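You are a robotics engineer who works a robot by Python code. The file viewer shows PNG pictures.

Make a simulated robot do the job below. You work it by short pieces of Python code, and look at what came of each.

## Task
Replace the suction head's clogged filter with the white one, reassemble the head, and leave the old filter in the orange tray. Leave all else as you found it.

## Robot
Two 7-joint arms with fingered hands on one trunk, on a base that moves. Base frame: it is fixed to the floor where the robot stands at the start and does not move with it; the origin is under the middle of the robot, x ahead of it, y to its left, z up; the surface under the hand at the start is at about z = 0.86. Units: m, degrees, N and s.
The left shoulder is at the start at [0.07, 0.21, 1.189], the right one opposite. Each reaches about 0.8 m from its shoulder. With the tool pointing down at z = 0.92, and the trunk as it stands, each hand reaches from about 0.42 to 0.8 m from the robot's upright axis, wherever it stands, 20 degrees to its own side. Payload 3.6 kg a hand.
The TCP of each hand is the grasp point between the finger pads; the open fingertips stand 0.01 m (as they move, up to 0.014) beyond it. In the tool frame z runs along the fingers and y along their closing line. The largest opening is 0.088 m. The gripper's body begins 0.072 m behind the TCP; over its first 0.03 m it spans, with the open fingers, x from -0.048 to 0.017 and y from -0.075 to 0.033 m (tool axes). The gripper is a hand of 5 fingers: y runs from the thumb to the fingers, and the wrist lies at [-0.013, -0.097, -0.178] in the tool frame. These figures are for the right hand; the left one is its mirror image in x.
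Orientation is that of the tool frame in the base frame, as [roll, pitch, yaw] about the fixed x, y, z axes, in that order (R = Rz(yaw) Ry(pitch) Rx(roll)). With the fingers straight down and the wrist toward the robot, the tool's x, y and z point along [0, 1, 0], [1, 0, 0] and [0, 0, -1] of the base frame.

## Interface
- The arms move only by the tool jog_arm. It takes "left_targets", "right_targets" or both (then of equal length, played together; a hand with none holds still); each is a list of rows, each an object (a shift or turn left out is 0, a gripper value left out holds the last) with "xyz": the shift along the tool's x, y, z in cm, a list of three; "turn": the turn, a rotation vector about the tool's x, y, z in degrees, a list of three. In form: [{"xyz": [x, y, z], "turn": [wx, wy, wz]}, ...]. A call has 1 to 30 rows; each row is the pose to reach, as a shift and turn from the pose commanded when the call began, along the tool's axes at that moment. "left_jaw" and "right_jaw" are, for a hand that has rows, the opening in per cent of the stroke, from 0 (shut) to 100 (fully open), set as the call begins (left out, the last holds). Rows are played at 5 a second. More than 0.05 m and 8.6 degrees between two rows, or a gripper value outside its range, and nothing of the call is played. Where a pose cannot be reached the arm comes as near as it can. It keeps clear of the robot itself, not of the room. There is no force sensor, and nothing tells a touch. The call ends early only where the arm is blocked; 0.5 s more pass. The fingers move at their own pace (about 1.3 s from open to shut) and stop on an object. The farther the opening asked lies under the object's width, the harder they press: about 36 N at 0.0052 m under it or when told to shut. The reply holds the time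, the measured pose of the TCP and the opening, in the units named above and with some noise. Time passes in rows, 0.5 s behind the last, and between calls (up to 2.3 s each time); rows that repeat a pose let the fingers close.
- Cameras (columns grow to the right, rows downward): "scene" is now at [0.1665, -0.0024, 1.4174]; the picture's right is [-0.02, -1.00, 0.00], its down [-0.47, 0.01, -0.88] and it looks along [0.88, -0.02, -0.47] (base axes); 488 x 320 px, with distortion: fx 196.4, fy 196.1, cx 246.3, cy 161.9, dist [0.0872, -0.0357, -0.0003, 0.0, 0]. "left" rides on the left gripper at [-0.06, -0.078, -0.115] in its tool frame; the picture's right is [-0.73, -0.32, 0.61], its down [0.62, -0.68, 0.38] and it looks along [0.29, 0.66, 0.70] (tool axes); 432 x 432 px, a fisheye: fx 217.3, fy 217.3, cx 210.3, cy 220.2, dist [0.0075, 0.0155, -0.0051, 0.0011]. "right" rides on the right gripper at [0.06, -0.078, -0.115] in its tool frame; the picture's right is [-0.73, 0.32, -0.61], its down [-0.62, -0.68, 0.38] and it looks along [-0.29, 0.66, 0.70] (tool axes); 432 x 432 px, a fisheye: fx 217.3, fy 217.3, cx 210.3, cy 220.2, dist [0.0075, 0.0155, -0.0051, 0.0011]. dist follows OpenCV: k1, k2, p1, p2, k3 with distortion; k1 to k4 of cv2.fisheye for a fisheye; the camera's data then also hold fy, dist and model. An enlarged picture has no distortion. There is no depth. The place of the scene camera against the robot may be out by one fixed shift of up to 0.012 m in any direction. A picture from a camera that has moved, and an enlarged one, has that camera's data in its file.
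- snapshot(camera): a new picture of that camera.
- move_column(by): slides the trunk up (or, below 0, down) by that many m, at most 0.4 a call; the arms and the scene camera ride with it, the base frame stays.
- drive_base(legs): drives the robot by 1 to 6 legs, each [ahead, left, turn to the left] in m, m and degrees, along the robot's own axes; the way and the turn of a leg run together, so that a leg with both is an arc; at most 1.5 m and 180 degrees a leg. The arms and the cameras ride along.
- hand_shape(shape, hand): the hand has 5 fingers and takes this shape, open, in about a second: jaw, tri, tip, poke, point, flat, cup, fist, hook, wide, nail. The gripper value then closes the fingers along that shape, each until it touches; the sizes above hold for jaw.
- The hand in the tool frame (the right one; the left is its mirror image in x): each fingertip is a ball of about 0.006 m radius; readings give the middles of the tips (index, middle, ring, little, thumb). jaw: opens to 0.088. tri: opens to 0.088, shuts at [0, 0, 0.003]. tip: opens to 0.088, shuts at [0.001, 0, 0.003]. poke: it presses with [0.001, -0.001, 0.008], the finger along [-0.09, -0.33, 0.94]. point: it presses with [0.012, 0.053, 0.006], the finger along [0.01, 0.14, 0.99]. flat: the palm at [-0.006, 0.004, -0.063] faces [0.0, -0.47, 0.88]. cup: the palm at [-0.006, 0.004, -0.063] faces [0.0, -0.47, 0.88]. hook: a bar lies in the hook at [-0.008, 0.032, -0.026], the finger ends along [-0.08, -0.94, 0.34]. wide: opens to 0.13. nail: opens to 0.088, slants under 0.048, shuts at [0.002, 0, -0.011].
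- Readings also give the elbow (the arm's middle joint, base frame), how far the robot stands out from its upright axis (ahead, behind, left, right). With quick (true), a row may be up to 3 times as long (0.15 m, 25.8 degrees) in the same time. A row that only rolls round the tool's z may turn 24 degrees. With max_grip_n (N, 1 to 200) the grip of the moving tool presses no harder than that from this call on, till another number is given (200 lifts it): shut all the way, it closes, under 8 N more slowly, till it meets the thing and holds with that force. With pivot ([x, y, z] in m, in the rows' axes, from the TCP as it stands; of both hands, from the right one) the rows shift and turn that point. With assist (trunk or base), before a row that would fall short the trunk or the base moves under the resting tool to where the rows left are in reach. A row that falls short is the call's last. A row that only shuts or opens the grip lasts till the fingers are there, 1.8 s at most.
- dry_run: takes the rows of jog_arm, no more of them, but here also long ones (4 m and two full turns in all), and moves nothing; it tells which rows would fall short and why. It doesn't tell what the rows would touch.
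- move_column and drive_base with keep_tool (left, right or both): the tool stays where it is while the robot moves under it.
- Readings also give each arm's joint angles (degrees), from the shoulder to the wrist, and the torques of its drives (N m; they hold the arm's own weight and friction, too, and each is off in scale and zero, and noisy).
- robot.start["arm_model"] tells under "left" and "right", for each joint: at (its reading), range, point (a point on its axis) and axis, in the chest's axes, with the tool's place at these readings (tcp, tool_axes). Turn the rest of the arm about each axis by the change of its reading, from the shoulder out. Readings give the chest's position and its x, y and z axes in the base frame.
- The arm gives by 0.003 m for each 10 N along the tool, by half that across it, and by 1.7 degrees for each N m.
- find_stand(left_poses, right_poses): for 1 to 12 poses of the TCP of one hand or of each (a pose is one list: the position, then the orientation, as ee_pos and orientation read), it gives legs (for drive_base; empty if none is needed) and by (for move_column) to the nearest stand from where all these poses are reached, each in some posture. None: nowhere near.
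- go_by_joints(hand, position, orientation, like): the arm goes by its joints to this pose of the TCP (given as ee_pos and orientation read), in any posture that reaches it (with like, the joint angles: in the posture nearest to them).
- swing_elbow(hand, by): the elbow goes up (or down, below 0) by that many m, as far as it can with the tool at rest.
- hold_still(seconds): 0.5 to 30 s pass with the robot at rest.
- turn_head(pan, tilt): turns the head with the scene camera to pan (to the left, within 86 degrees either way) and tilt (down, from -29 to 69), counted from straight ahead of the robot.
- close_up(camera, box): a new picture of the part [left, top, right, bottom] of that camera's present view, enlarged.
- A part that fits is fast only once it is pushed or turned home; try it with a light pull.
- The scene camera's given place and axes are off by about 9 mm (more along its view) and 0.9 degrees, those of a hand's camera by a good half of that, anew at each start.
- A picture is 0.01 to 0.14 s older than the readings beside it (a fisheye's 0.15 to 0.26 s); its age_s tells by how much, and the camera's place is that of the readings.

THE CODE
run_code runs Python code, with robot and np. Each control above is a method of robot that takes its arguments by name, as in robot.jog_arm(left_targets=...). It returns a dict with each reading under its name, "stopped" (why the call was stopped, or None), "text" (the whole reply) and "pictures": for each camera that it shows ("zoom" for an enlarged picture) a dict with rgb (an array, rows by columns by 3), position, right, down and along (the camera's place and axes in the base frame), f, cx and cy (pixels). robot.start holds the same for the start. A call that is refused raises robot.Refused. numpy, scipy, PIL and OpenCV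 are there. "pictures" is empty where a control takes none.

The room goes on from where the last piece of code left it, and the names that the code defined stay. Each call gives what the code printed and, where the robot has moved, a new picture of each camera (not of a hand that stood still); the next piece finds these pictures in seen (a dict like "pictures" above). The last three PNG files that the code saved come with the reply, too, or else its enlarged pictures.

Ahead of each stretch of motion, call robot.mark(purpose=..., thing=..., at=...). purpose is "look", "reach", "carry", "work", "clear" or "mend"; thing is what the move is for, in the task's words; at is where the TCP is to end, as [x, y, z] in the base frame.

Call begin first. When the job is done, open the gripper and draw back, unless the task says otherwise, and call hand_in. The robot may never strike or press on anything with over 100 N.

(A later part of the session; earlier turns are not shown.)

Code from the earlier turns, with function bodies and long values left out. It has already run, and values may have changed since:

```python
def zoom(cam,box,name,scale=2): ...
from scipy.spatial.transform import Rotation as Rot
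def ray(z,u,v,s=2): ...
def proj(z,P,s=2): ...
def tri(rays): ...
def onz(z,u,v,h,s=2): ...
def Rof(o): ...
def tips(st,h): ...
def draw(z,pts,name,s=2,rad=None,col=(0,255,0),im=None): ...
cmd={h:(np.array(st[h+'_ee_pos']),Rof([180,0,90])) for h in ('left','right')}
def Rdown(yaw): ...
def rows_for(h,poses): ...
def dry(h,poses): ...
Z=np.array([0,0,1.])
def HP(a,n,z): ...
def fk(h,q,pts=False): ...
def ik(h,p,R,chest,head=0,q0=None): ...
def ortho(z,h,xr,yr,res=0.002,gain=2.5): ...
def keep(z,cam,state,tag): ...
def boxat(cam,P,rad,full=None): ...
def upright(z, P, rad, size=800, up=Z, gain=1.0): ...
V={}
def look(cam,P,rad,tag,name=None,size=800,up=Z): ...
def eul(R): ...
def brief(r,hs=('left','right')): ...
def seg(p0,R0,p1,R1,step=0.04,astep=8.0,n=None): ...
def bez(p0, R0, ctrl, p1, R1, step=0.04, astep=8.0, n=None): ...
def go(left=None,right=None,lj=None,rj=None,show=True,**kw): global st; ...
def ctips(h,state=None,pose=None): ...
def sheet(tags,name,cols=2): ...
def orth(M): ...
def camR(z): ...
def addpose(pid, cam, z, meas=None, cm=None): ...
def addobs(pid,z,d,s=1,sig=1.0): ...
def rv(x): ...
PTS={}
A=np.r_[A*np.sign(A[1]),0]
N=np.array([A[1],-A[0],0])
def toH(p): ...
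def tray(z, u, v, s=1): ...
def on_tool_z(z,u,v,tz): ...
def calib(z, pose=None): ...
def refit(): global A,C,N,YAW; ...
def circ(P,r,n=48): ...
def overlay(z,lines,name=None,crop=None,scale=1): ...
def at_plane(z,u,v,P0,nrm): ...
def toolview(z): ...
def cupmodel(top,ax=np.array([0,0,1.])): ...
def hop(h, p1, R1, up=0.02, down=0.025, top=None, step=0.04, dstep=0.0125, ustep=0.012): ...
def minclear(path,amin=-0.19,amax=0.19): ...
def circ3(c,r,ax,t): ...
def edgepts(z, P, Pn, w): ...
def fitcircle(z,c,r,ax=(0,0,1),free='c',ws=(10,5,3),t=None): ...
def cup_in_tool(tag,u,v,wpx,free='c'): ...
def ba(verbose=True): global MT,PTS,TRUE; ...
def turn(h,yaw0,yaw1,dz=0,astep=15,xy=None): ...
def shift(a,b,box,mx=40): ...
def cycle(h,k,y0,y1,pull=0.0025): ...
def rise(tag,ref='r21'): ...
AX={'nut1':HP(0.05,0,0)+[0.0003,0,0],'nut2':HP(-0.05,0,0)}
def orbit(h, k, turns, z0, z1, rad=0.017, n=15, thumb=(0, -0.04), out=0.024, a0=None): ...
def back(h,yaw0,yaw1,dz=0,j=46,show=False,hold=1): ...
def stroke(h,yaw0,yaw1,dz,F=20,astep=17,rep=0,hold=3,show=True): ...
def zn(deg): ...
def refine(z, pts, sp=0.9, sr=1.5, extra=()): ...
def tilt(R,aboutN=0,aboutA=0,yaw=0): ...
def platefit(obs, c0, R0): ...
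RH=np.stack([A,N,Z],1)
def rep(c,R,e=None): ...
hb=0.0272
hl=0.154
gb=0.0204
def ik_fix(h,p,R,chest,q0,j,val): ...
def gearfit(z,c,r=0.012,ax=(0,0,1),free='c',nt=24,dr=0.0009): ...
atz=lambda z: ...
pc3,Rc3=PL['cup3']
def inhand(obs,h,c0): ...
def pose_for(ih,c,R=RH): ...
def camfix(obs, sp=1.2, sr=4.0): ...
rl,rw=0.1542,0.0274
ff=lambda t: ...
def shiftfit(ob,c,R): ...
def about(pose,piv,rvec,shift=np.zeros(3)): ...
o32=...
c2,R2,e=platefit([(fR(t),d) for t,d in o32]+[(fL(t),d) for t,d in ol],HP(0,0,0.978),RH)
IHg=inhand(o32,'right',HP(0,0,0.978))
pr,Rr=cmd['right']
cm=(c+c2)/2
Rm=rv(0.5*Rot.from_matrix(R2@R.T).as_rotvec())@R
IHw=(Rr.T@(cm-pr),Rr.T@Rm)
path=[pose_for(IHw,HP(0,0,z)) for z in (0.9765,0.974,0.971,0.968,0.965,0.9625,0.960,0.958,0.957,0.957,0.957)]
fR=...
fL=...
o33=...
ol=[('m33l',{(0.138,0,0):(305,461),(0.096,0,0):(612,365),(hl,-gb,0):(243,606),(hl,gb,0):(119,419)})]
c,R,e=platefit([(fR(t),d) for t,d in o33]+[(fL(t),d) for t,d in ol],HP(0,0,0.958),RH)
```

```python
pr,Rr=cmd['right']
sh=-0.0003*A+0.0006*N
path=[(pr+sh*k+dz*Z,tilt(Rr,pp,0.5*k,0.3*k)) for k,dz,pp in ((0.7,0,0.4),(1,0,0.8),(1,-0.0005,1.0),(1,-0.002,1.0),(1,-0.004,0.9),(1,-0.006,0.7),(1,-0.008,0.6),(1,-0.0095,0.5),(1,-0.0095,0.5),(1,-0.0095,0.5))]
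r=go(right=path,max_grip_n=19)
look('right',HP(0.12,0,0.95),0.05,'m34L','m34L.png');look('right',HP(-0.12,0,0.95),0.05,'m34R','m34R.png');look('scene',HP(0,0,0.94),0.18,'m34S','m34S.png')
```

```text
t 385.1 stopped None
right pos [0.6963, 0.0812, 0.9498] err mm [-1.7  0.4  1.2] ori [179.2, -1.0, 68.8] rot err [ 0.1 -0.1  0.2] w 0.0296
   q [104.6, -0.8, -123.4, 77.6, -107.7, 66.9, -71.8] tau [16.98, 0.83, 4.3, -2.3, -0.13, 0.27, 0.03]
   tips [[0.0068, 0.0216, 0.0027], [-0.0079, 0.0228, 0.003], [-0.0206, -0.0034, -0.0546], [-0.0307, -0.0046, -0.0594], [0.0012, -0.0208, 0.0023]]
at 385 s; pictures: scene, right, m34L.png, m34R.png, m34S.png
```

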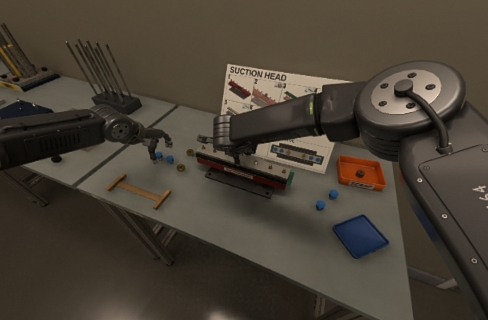

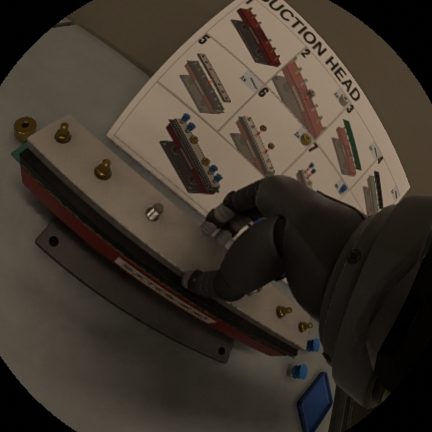

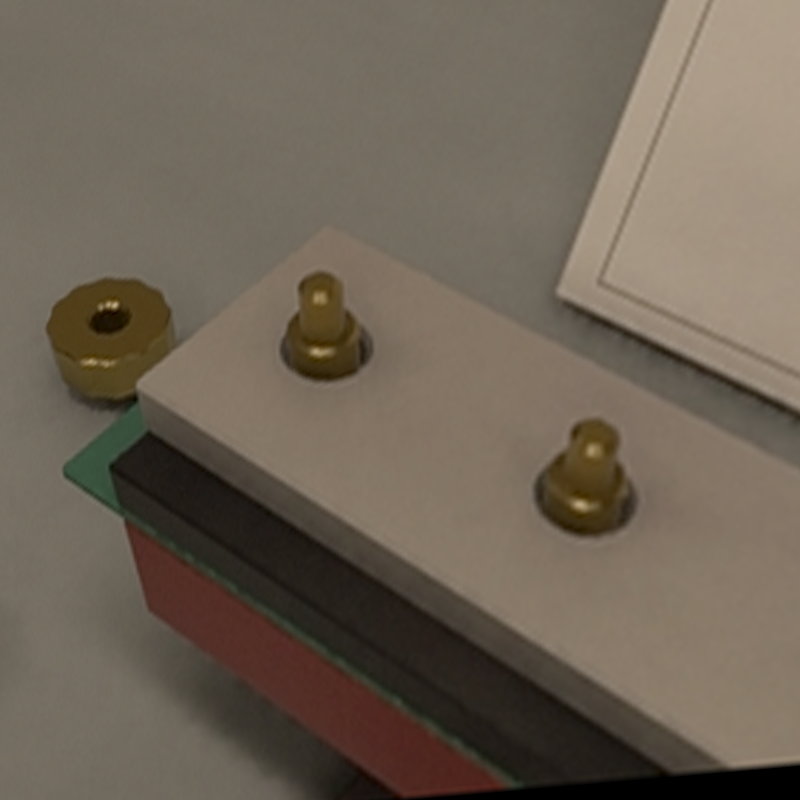

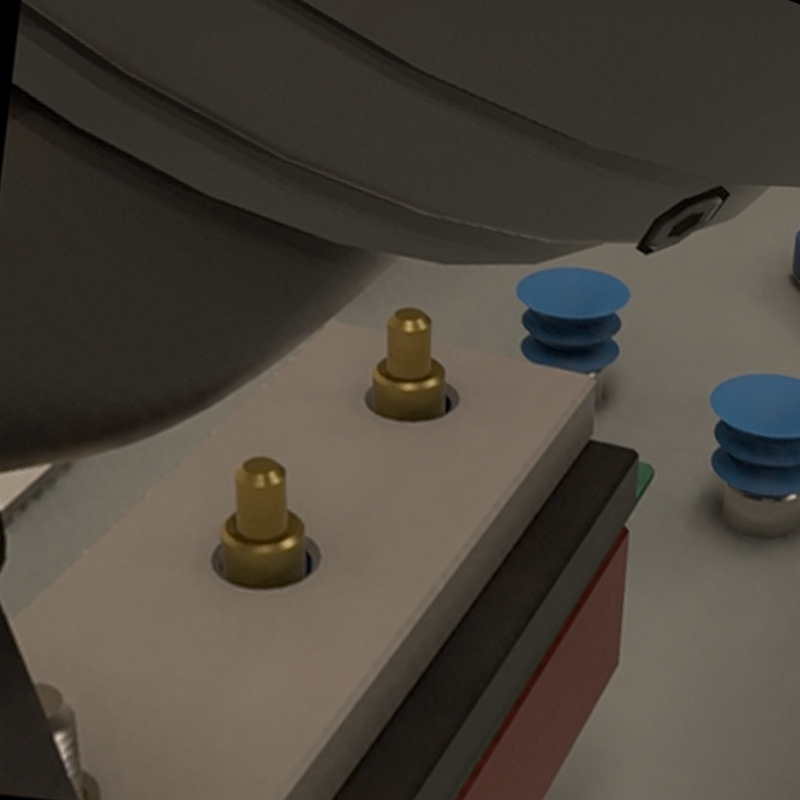

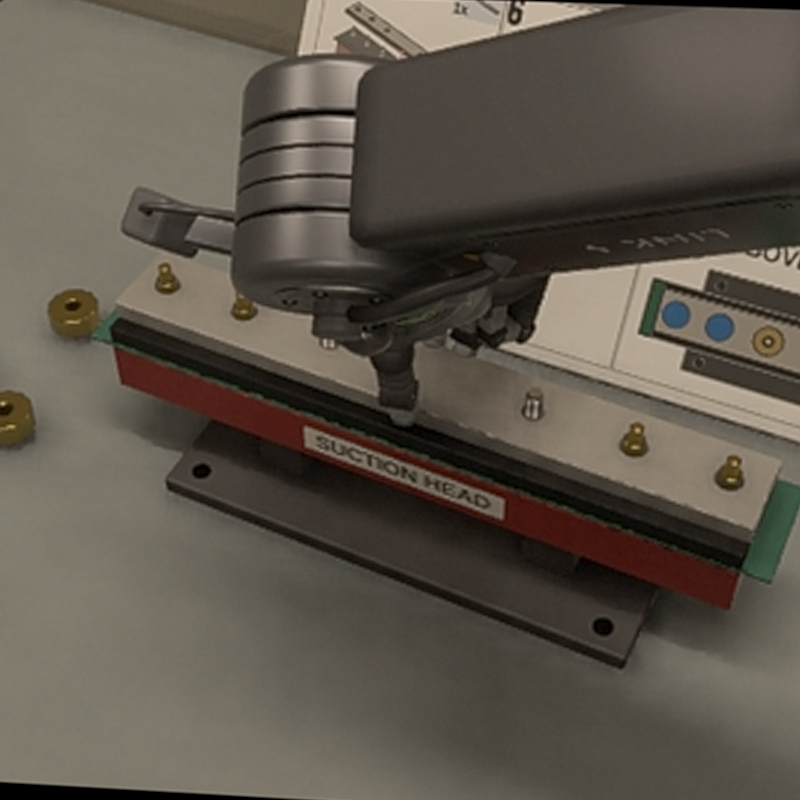

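```python
pr,Rr=cmd['right']
pw=pc3+0.022*Z
robot.mark(purpose="clear",thing="grey plate",at=pw.tolist())
path=[(pr+0.0005*Z,Rr),(pr+0.001*Z,Rr),(pr+0.004*Z,Rr),(pr+0.013*Z,Rr)]
path+=bez(*path[-1],[pr+0.05*Z,HP(-0.10,-0.02,1.01),HP(-0.265,-0.025,1.03)],pw,Rc3,step=0.04)
path+=[path[-1]]*3
print([np.round(toH(p),3).tolist() for p,R in path]);d=dry('right',path);assert d.startswith('every'),d
r=go(right=path,rj=54,max_grip_n=19)
look('right',HP(-0.11,0,0.945),0.06,'m35R','m35R.png');look('left',HP(0.125,0,0.95),0.045,'m35l','m35l.png');look('left',HP(0.22,-0.02,0.875),0.065,'m35n','m35n.png')
```

```text
[[0.001, 0.0, 0.949], [0.001, 0.0, 0.95], [0.001, 0.0, 0.953], [0.001, 0.0, 0.962], [-0.008, -0.001, 0.978], [-0.031, -0.005, 0.989], [-0.061, -0.009, 0.997], [-0.095, -0.013, 1.001], [-0.132, -0.016, 1.002], [-0.17, -0.019, 0.998], [-0.205, -0.022, 0.988], [-0.235, -0.023, 0.97], [-0.254, -0.024, 0.946], [-0.261, -0.024, 0.921], [-0.262, -0.024, 0.902], [-0.262, -0.024, 0.902], [-0.262, -0.024, 0.902], [-0.262, -0.024, 0.902]]
t 390.4 stopped None
right pos [0.5774, -0.1542, 0.9027] err mm [-1.6  0.4  0.7] ori [180.0, 0.1, 100.1] rot err [-0.1 -0.   0.1] w 0.0483
   q [99.3, 60.0, -123.3, 124.8, -140.8, 51.2, -103.1] tau [10.61, -1.5, 5.2, 0.32, -0.19, 0.02, 0.04]
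   tips [[0.0071, 0.0292, 0.0033], [-0.0069, 0.0292, 0.0031], [-0.0212, -0.0058, -0.0466], [-0.0304, -0.0071, -0.0519], [0.0, -0.0308, 0.0031]]
at 390 s; pictures: scene, right, m35R.png, m35l.png, m35n.png
```

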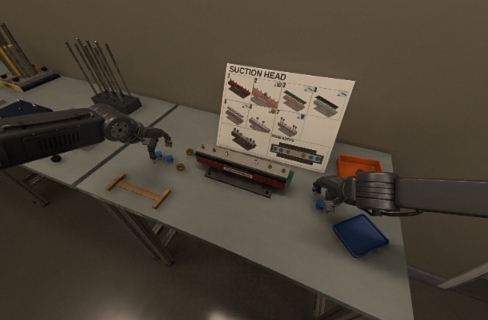

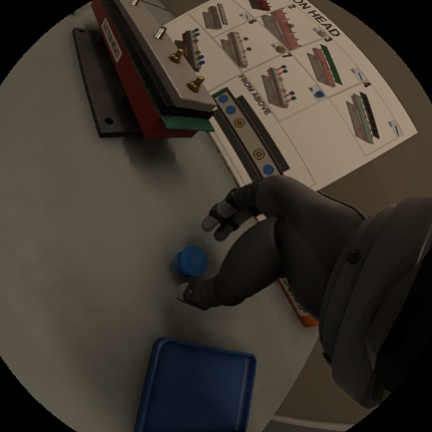

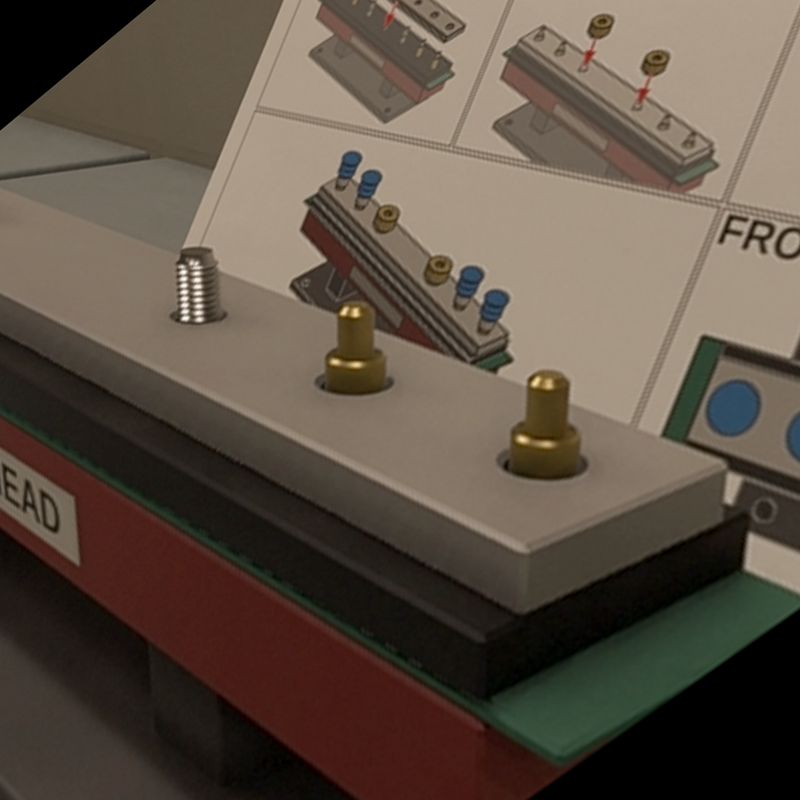

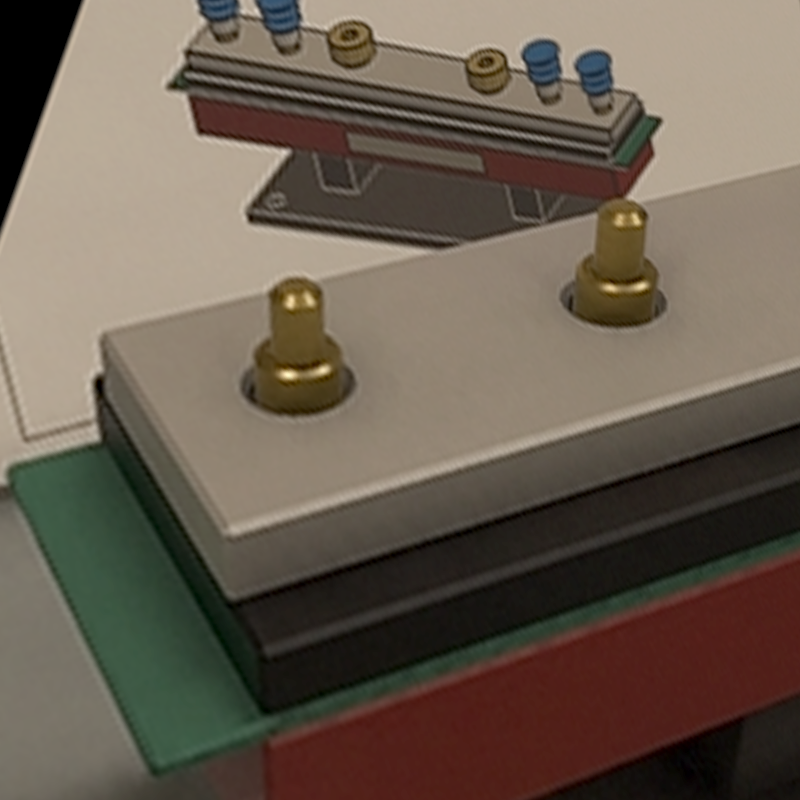

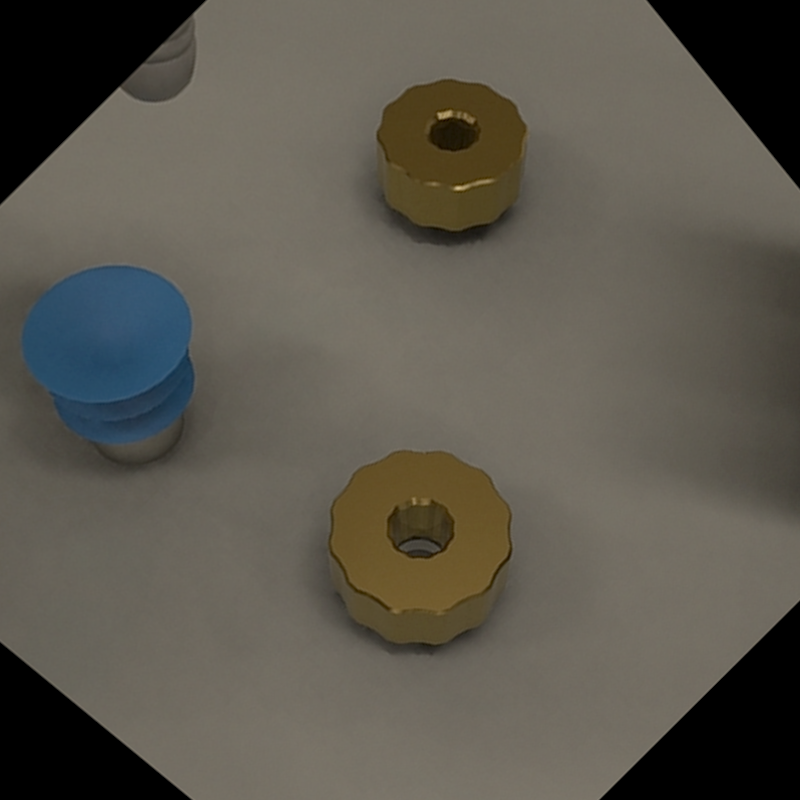

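```python
fR=camfix([('m35R',{(-0.138,0,0.962):(548,375),(-0.096,0,0.962):(355,305),(-0.05,0,0.9612):(197,252),(-rl,-rw,0.926):(484,725)})])
print('grey FR',np.round(1000*toH(at_plane(*ray(fR('m35R'),525,547,1),HP(-0.154,0,0),A)),1) if False else np.round(proj(fR('m35R'),np.array([HP(-0.138,0,0.9487),HP(-0.096,0,0.9487),PTS['greyFR']]),1)))
fL=camfix([('m35l',{(0.138,0,0.962):(296,286),(0.096,0,0.962):(622,207),(rl,-rw,0.926):(268,741)})])
print(np.round(proj(fL('m35l'),np.array([HP(0.138,0,0.9487),HP(0.096,0,0.9487),PTS['greyFL']]),1)))
for w in (calib(V['m35n']),calib(V['m35n'],cmd['left']),fL('m35n')):
    print(np.round(1000*toH(onz(w,420,529,0.8776,1)),1),np.round(1000*toH(onz(w,453,132,0.8776,1)),1))
print(AX,{k:np.round(1000*toH(np.r_[v[:2],0]),1) for k,v in AX.items()})
```

```text
camfix [ 0.5  0.1 -0.1  0.7  1.6 -1.7] res mm [ 0.2 -0.   0.1  0.1 -0.1  0.1 -0.3 -0.1]
grey FR [[545. 463.]
 [356. 384.]
 [530. 551.]]
camfix [-0.4  0.3 -0.7  1.   1.1 -1. ] res mm [-0.1  0.1  0.1  0.  -0.  -0.1]
[[299. 389.]
 [614. 304.]
 [230. 538.]]
[213.2 -50.4 877.6] [227.7  29.9 877.6]
[214.7 -50.7 877.6] [229.   29.5 877.6]
[213.2 -51.5 877.6] [227.6  28.3 877.6]
{'nut1': array([0.716 , 0.1267, 0.    ]), 'nut2': array([0.6794, 0.0333, 0.    ])} {'nut1': array([50.1,  0.3,  0. ]), 'nut2': array([-50.2,   0.4,   0. ])}
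at 390 s; pictures: none, as the robot has not moved
```

```python
pn=HP(0.2142,-0.0506,0.8742);Rn=Rdown(80)
robot.mark(purpose="reach",thing="brass nut",at=pn.tolist())
pl,Rl=cmd['left']
path=bez(pl,Rl,[HP(0.214,-0.051,0.935)],pn+0.012*Z,Rn,step=0.02)+[(pn+0.005*Z,Rn),(pn,Rn)]
print([np.round(toH(p),3).tolist() for p,R in path]);d=dry('left',path);assert d.startswith('every'),d
r=go(left=path,lj=48,max_grip_n=18,show=False)
r=go(left=[(pn,Rn)]*4,lj=0,max_grip_n=18)
look('left',pn,0.03,'m36','m36.png')
```

```text
[[0.253, -0.058, 0.934], [0.239, -0.056, 0.931], [0.226, -0.053, 0.923], [0.218, -0.051, 0.909], [0.215, -0.051, 0.896], [0.214, -0.051, 0.886], [0.214, -0.051, 0.879], [0.214, -0.051, 0.874]]
t 395.3 stopped None
left pos [0.7287, 0.3002, 0.8757] err mm [0.1 2.1 1.5] ori [-179.7, -0.1, 79.8] rot err [ 0.2  0.3 -0.2] w 0.0204
   q [91.7, 45.0, -118.6, 82.7, 65.4, -32.5, 47.0] tau [14.27, -0.72, 6.41, -0.64, -0.15, 0.37, -0.06]
   tips [[-0.0083, 0.0167, 0.0034], [0.0082, 0.0152, 0.0033], [0.021, -0.0064, -0.053], [0.0302, -0.0053, -0.0579], [0.0009, -0.0169, 0.002]]
at 395 s; pictures: scene, left, m36.png
```

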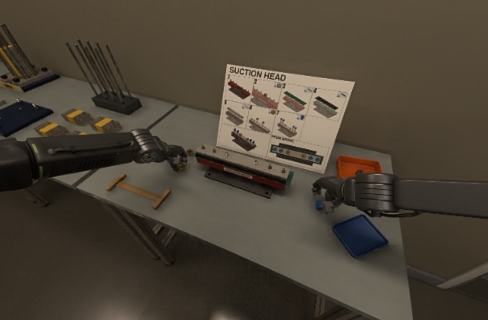

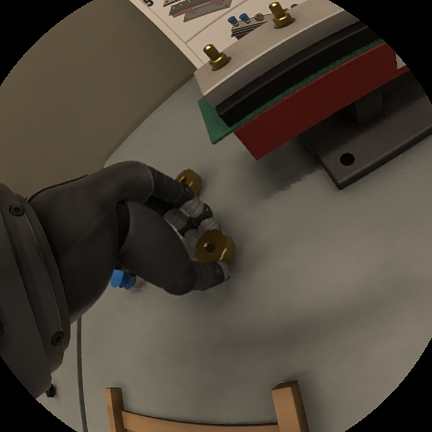

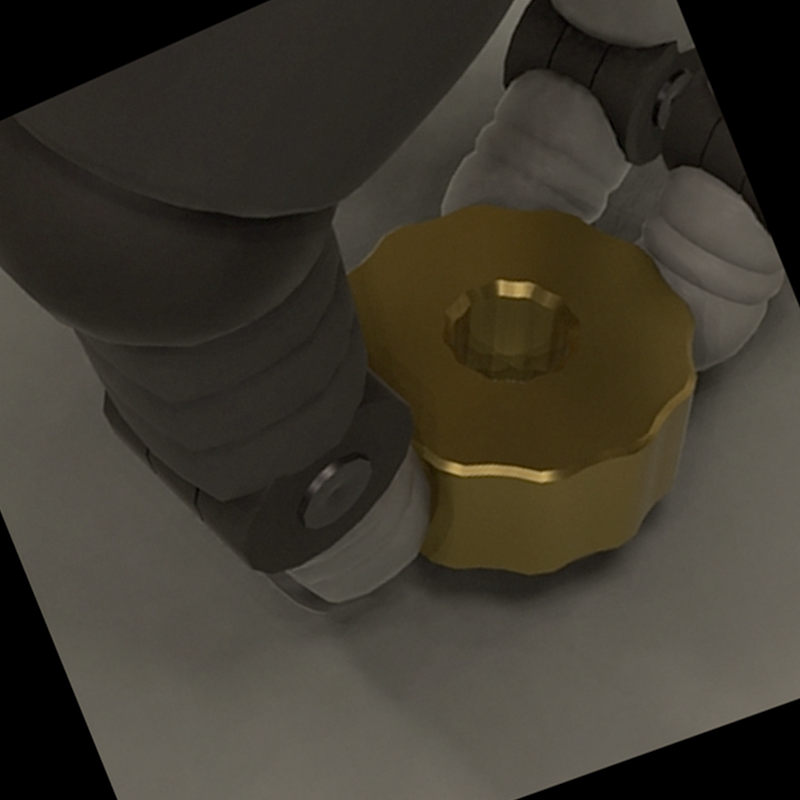

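```python
print(np.round(1000*on_tool_z(V['m36'],511,329,-0.0021),1))
ax2=AX['nut2'].copy();ax1=AX['nut1'].copy()
ph=np.r_[ax2[:2],0.9835]
pl,Rl=cmd['left']
path=[(pl+0.006*Z,Rl),(pl+0.02*Z,Rl)]
path+=bez(*path[-1],[pl+0.11*Z,HP(0.16,-0.03,1.03),HP(-0.045,0,1.02)],ph,Rdown(143),step=0.035)
path+=[path[-1]]*3
print([np.round(toH(p),3).tolist() for p,R in path]);d=dry('left',path);print(d[:300])
```

```text
[-1.1  2.  -2.1]
[[0.214, -0.051, 0.88], [0.214, -0.051, 0.894], [0.213, -0.05, 0.91], [0.21, -0.049, 0.931], [0.2, -0.046, 0.954], [0.181, -0.042, 0.975], [0.155, -0.036, 0.991], [0.126, -0.03, 1.002], [0.094, -0.024, 1.008], [0.062, -0.018, 1.01], [0.032, -0.012, 1.01], [0.004, -0.008, 1.008], [-0.021, -0.004, 1.003], [-0.04, -0.001, 0.995], [-0.05, 0.0, 0.984], [-0.05, 0.0, 0.984], [-0.05, 0.0, 0.984], [-0.05, 0.0, 0.984]]
every row is in reach
left fingertips at the last pose, as now bent (base frame): [[0.696, 0.043, 0.981], [0.682, 0.051, 0.981], [0.659, 0.042, 1.037], [0.651, 0.047, 1.042], [0.669, 0.02, 0.982]]
at 395 s; pictures: scene
```

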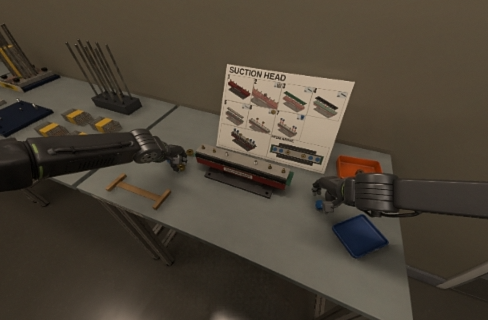

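```python
robot.mark(purpose="carry",thing="brass nut",at=np.r_[ax2[:2],0.968].tolist())
r=go(left=path,max_grip_n=18)
look('left',ph-0.008*Z,0.03,'m37','m37.png');look('right',HP(-0.05,0,0.968),0.03,'m37r','m37r.png');look('scene',HP(-0.05,0,0.968),0.045,'m37s','m37s.png')
```

```text
t 400.0 stopped None
left pos [0.6788, 0.0355, 0.9836] err mm [-0.6  2.2  0.1] ori [179.8, 0.0, 142.8] rot err [ 0.2 -0.1 -0.2] w 0.0201
   q [110.6, -9.5, -129.1, 68.5, 94.6, -80.9, 124.8] tau [15.03, 2.01, 3.88, -3.08, -0.42, -0.31, -0.05]
   tips [[-0.0078, 0.0151, 0.0035], [0.0077, 0.0142, 0.0038], [0.0215, -0.0034, -0.055], [0.0309, -0.005, -0.06], [0.001, -0.0169, 0.0029]]
at 400 s; pictures: scene, left, m37.png, m37r.png, m37s.png
```

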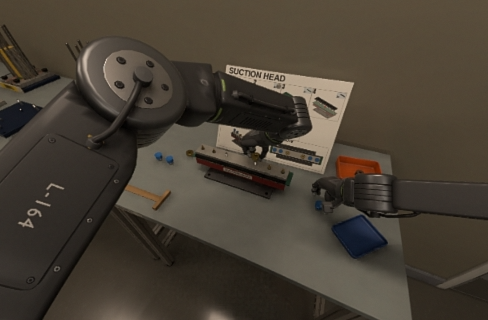

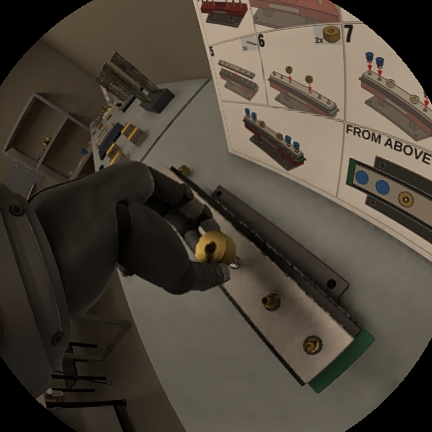

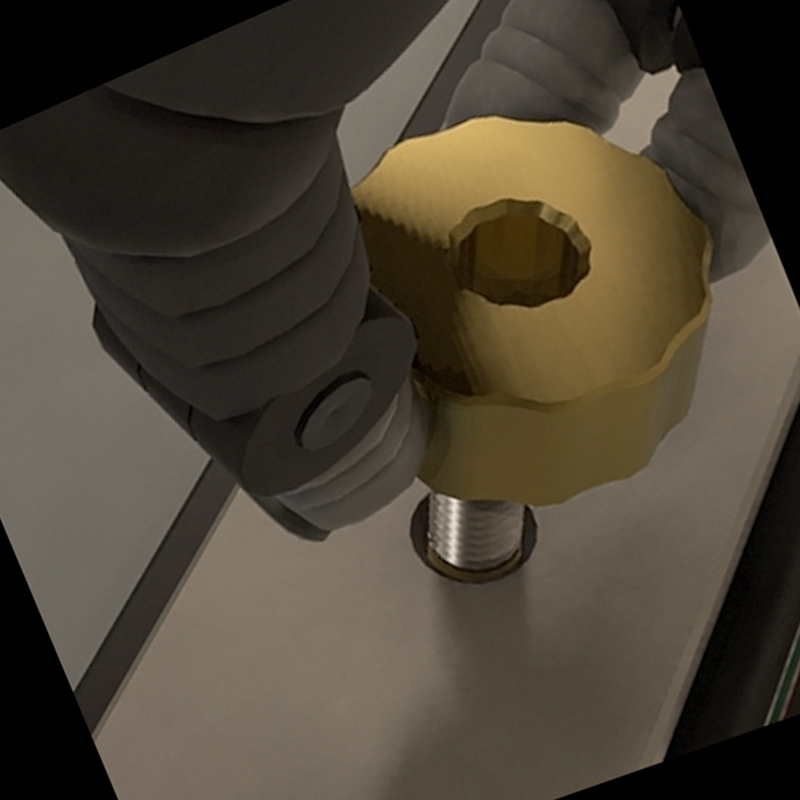

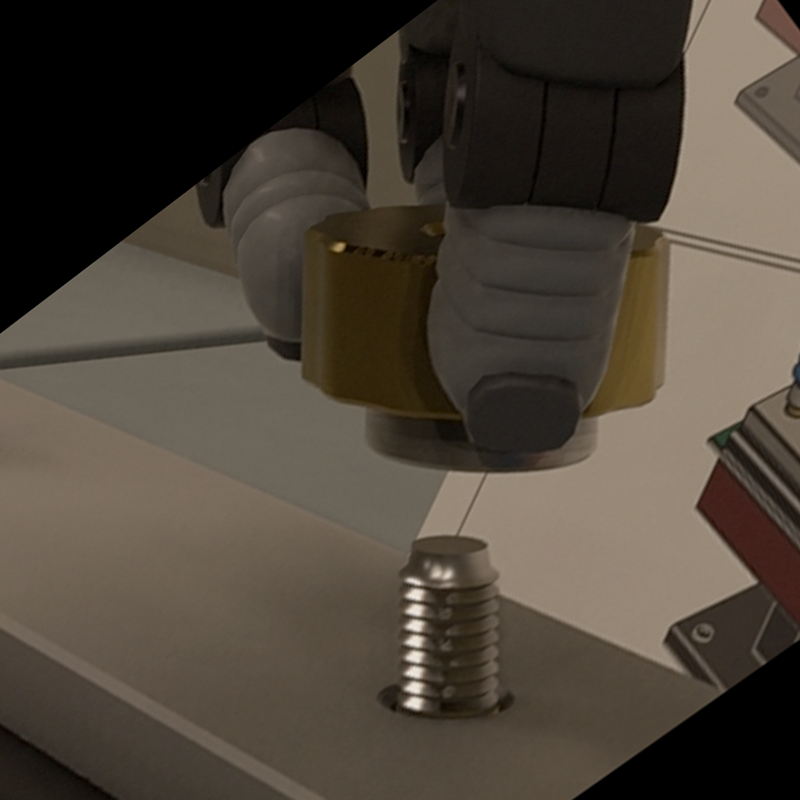

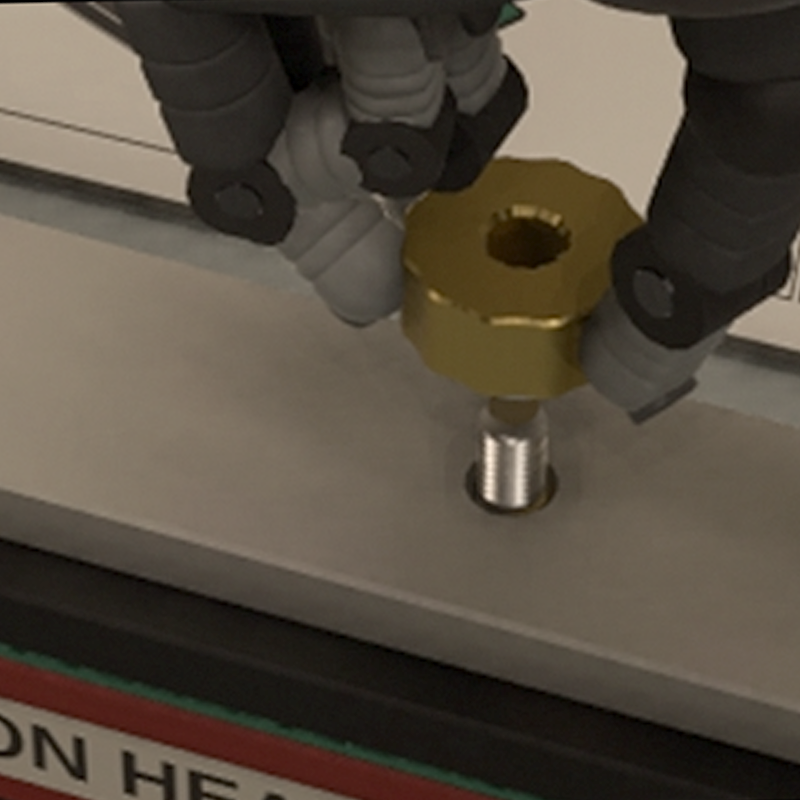

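```python
S2=(-0.05,0,0.9487)
gR=camfix([('m37r',{(-0.05,0,0.9612):(450,545),S2:(446,699)})],sr=2)('m37r');gS=camfix([('m37s',{S2:(511,488)})],sr=2)('m37s');gL=camfix([('m37',{S2:(474,535)})],sr=2)('m37')
P,e=tri([ray(gR,486.5,234,1),ray(gS,528,235,1),ray(gL,520,252,1)]);print('nut top',np.round(1000*toH(P),1),e)
Pb=tri([ray(gR,482,448,1),(P,np.array([0,0,-1.]))]);print('bottom',np.round(1000*toH(Pb[0]),1),Pb[1])
print('in tool',np.round(1000*cmd['left'][1].T@(P-cmd['left'][0]),1), np.round(1000*on_tool_z(V['m37'],520,252,-0.003),1))
```

```text
camfix [-0.2 -0.2 -1.  -0.5  0.5 -0. ] res mm [-0.1  0.   0.1  0. ]
camfix [ 0.2 -0.   0.2 -0.  -0.5 -0. ] res mm [ 0. -0.]
camfix [-0.1 -1.1 -0.7 -0.6  0.1  0. ] res mm [-0.   0.1]
nut top [-50.3   2.9 986. ] [np.float64(0.5), np.float64(0.5), np.float64(0.3)]
bottom [-50.3   2.8 968.7] [np.float64(0.1), np.float64(0.1)]
in tool [-2.4  0.5 -2.5] [-1.9  0.3 -3. ]
at 400 s; pictures: none, as the robot has not moved
```

```python
pl,Rl=cmd['left']
pc=pl+0.0003*A-0.00285*N
path=[(pl+(pc-pl)*k+dz*Z,Rl) for k,dz in ((0.8,-0.002),(1,-0.0045),(1,-0.007),(1,-0.0095),(1,-0.012),(1,-0.0145),(1,-0.0158),(1,-0.0158),(1,-0.0158))]
r=go(left=path,max_grip_n=18)
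look('right',HP(-0.05,0,0.96),0.03,'m38r','m38r.png');look('left',cmd['left'][0]-0.008*Z,0.03,'m38','m38.png')
```

```text
t 401.9 stopped None
left pos [0.6771, 0.035, 0.9701] err mm [0.2 0.3 2.4] ori [179.7, 0.0, 142.8] rot err [ 0.2 -0.2 -0.2] w 0.0199
   q [109.1, -9.6, -129.8, 69.1, 93.4, -80.1, 126.4] tau [14.39, 1.01, 4.08, -2.04, -0.05, -0.26, -0.14]
   tips [[-0.0078, 0.0151, 0.0035], [0.0077, 0.0148, 0.0027], [0.0215, -0.0034, -0.055], [0.0309, -0.005, -0.06], [0.001, -0.0169, 0.0029]]
at 402 s; pictures: scene, left, m38r.png, m38.png
```

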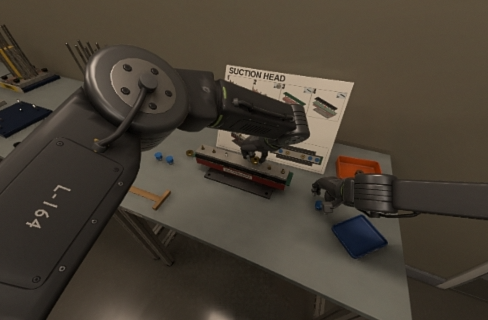

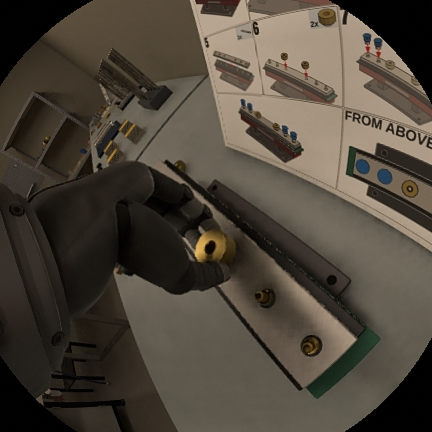

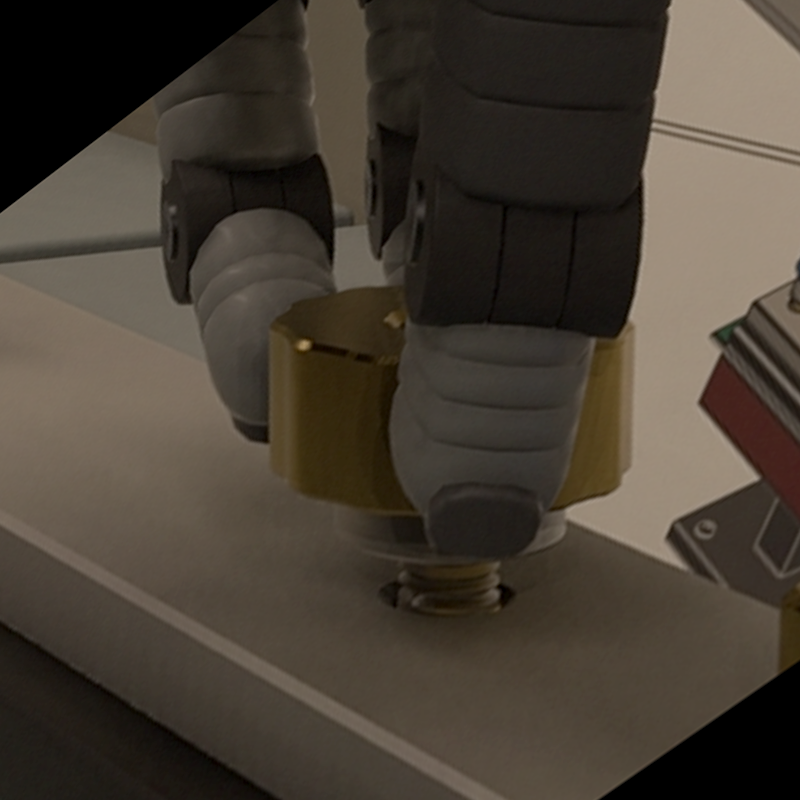

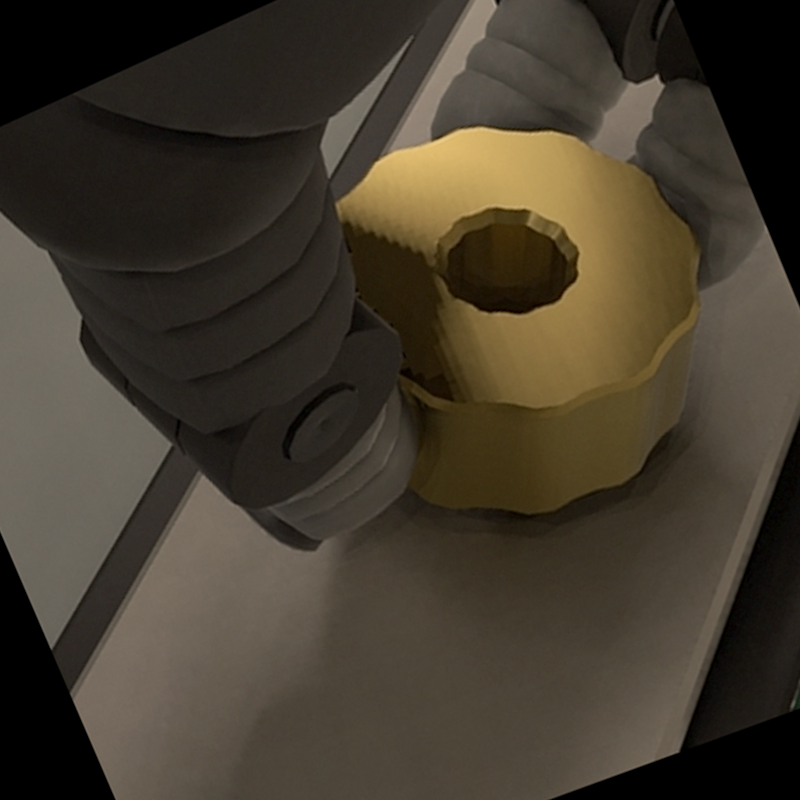

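```python
pl,Rl=cmd['left']
offt=np.array([-0.0019,0.0003,0])
res0=(pl+Rl@offt-ax2);res0[2]=0;print(np.round(res0*1000,1))
ys=np.linspace(143,-21,11)[1:]
path=[]
for y in ys:
    k=(143-y)/164;R=Rdown(y);p=ax2-R@offt+res0*max(0,1-2*k);p[2]=pl[2]-0.0006*k
    path.append((p,R))
path+=[path[-1]]*2
d=dry('left',path);print(d[:200]);assert d.startswith('every')
robot.mark(purpose="work",thing="brass nut",at=np.r_[ax2[:2],0.9632].tolist())
r=go(left=path,max_grip_n=18)
look('right',HP(-0.05,0,0.96),0.03,'m39r','m39r.png');look('left',cmd['left'][0]-0.008*Z,0.03,'m39','m39.png')
```

```text
[-0.8  0.4  0. ]
every row is in reach
left fingertips at the last pose, as now bent (base frame): [[0.668, 0.021, 0.965], [0.683, 0.017, 0.965], [0.702, 0.03, 1.023], [0.712, 0.027, 1.028], [0.688, 0.049, 0.966]]
t 404.5 stopped None
left pos [0.6822, 0.0318, 0.9684] err mm [ 0.9 -1.1  1.3] ori [179.8, -0.1, -21.1] rot err [-0.2 -0.  -0.1] w 0.0189
   q [86.3, 8.6, -91.8, 46.6, 125.5, -76.3, -79.1] tau [16.55, -0.66, 4.79, 0.67, 0.53, -0.2, 0.05]
   tips [[-0.0054, 0.0164, 0.0035], [0.0084, 0.0132, 0.0034], [0.0215, -0.0034, -0.055], [0.0309, -0.005, -0.06], [0.0019, -0.0158, 0.0028]]
at 405 s; pictures: scene, left, m39r.png, m39.png
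```

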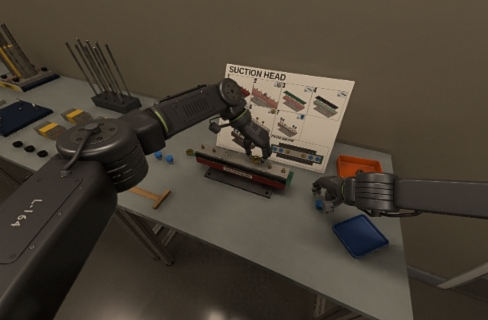

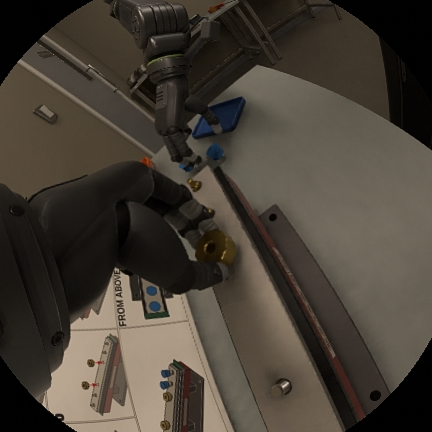

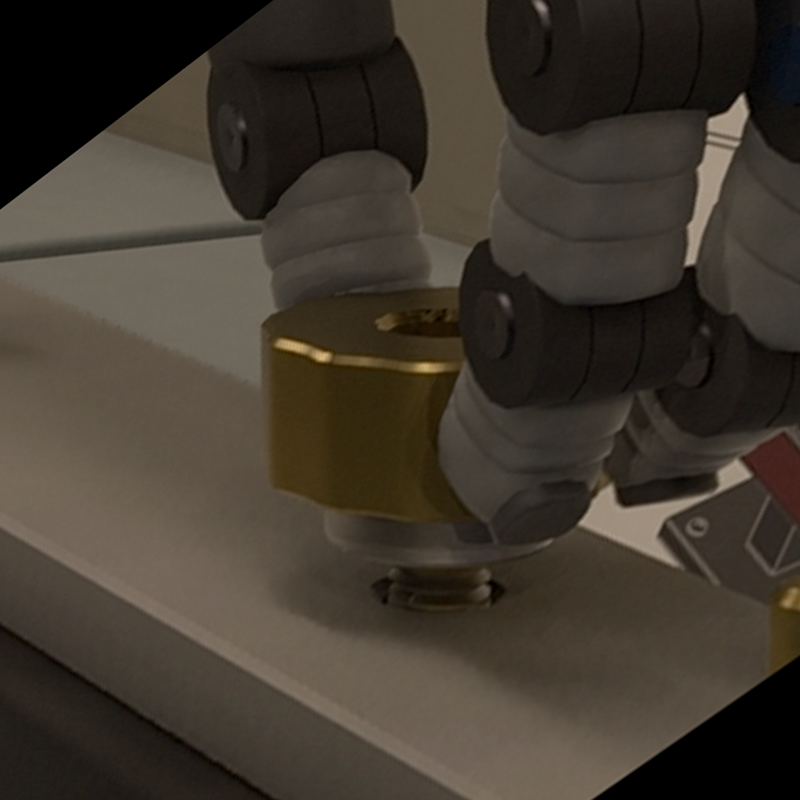

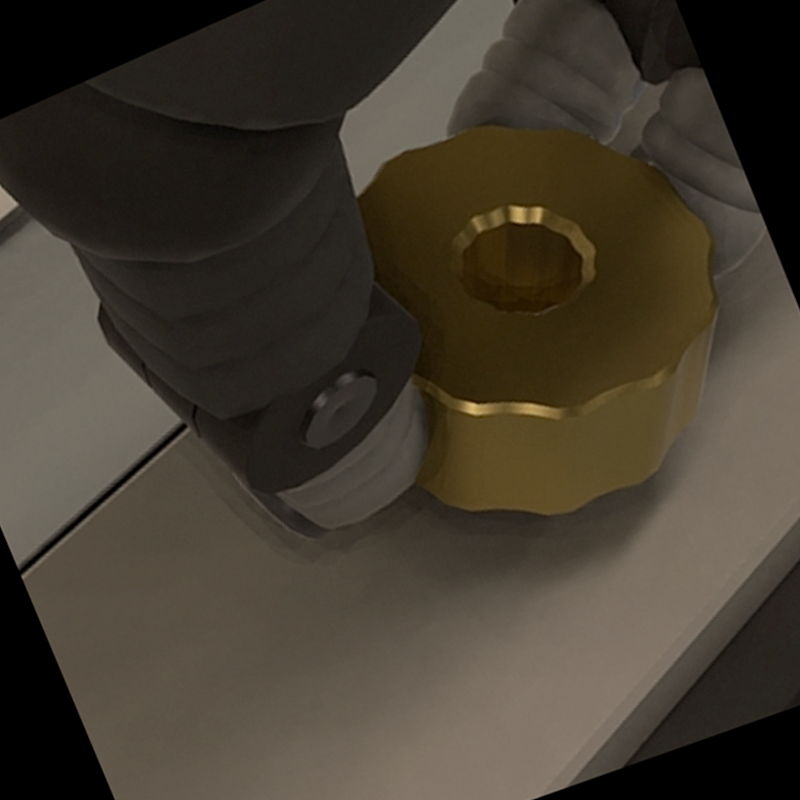

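```python
def screw(ax,y0,y1,n,F=18,pitch=0.00125):
    for i in range(n):
        p,R=cmd['left']
        path=[cmd['left']]+turn('left',y1,y0,dz=0.0,astep=21.5,xy=ax[:2])
        r=go(left=path,lj=46,show=False)
        if r['stopped']: return r
        r=stroke('left',y0,y1,-(y0-y1)/360*pitch,F=F,show=False)
        e=np.round(1000*(np.array(r['left_ee_pos'])-cmd['left'][0]),1)
        print(r['time'],r['stopped'],'err',e,'yaw',r['left_orientation'][2],'w',r['left_width'],'tau7',r['left_joint torques'][6],r['left_fingertips'][0],r['left_fingertips'][1],r['left_fingertips'][4])
        if r['stopped']: return r
    return r
r=screw(ax2,143,-21,3)
look('right',HP(-0.05,0,0.96),0.03,'m40r','m40r.png');look('left',cmd['left'][0]-0.008*Z,0.03,'m40','m40.png')
```

```text
412.4 None err [ 0.1  0.6 -0.6] yaw -20.8 w 0.0195 tau7 -0.05 [-0.0071, 0.0145, 0.0033] [0.0064, 0.0156, 0.0028] [-0.0026, -0.0174, 0.002]
419.8 None err [0.9 2.2 0.1] yaw -21.0 w 0.0203 tau7 -0.14 [-0.0074, 0.0157, 0.0037] [0.0083, 0.0148, 0.0027] [-0.0017, -0.0163, 0.0012]
428.3 None err [ 2.7  1.1 -0.3] yaw -21.1 w 0.0192 tau7 0.15 [-0.0075, 0.0154, 0.0024] [0.0069, 0.0153, 0.0021] [0.0017, -0.0166, 0.0019]
at 428 s; pictures: scene, m40r.png, m40.png
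```

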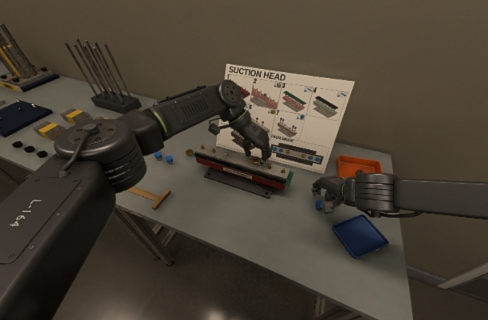

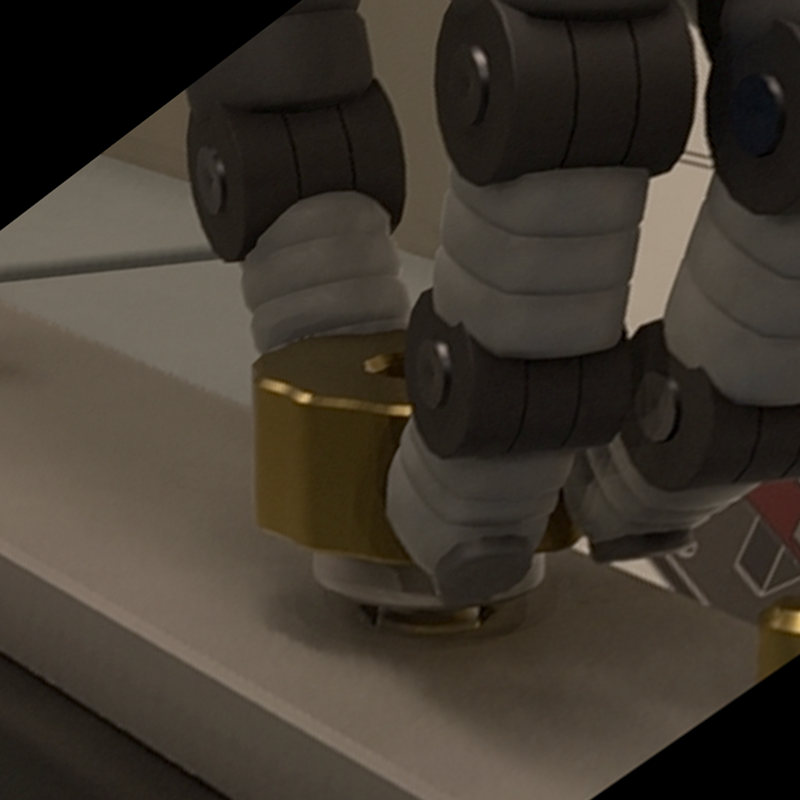

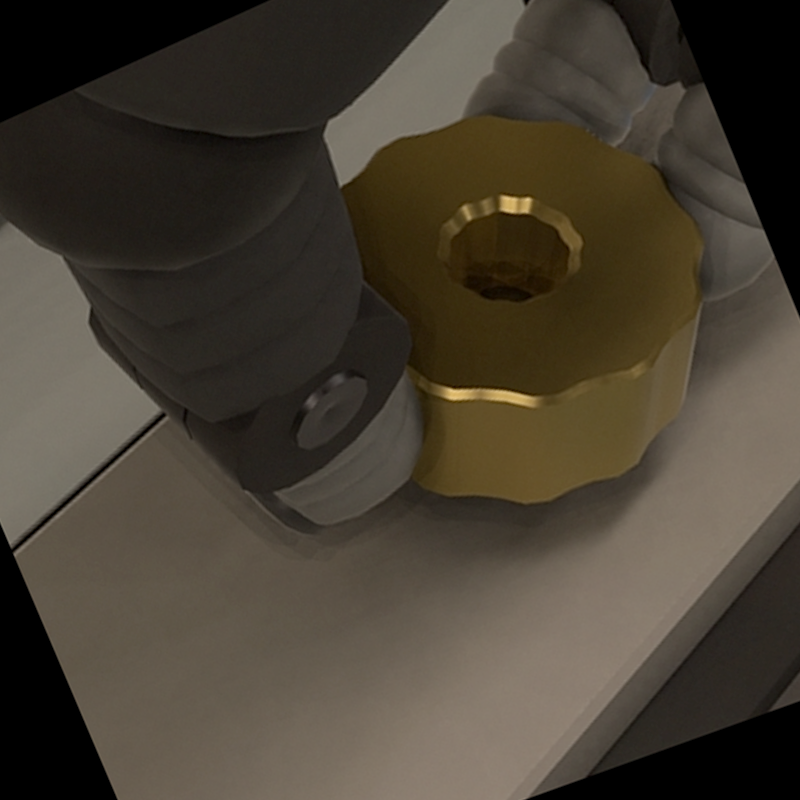

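```python
r=screw(ax2,143,-21,4)
look('right',HP(-0.05,0,0.955),0.025,'m41r','m41r.png');look('left',cmd['left'][0]-0.008*Z,0.03,'m41','m41.png');print(cmd['left'][0])
```

```text
436.4 None err [0.2 1.2 1.4] yaw -21.2 w 0.0186 tau7 -0.05 [-0.0085, 0.0149, 0.0029] [0.0072, 0.0136, 0.0037] [-0.0012, -0.0174, 0.0017]
443.6 None err [ 0.1 -0.5 -0.4] yaw -21.0 w 0.0177 tau7 -0.1 [-0.0068, 0.014, 0.0038] [0.0083, 0.0142, 0.0032] [-0.0006, -0.0177, 0.002]
450.9 None err [-2.3  2.1  0. ] yaw -20.9 w 0.0197 tau7 -0.24 [-0.0087, 0.014, 0.0037] [0.0069, 0.0157, 0.0031] [-0.0013, -0.0169, 0.0027]
458.6 None err [-0.8  1.8  0.1] yaw -21.0 w 0.0185 tau7 -0.14 [-0.008, 0.0143, 0.0034] [0.0077, 0.0149, 0.0027] [-0.0012, -0.016, 0.0017]
[0.6794 0.0333 0.9631]
at 459 s; pictures: scene, m41r.png, m41.png
```

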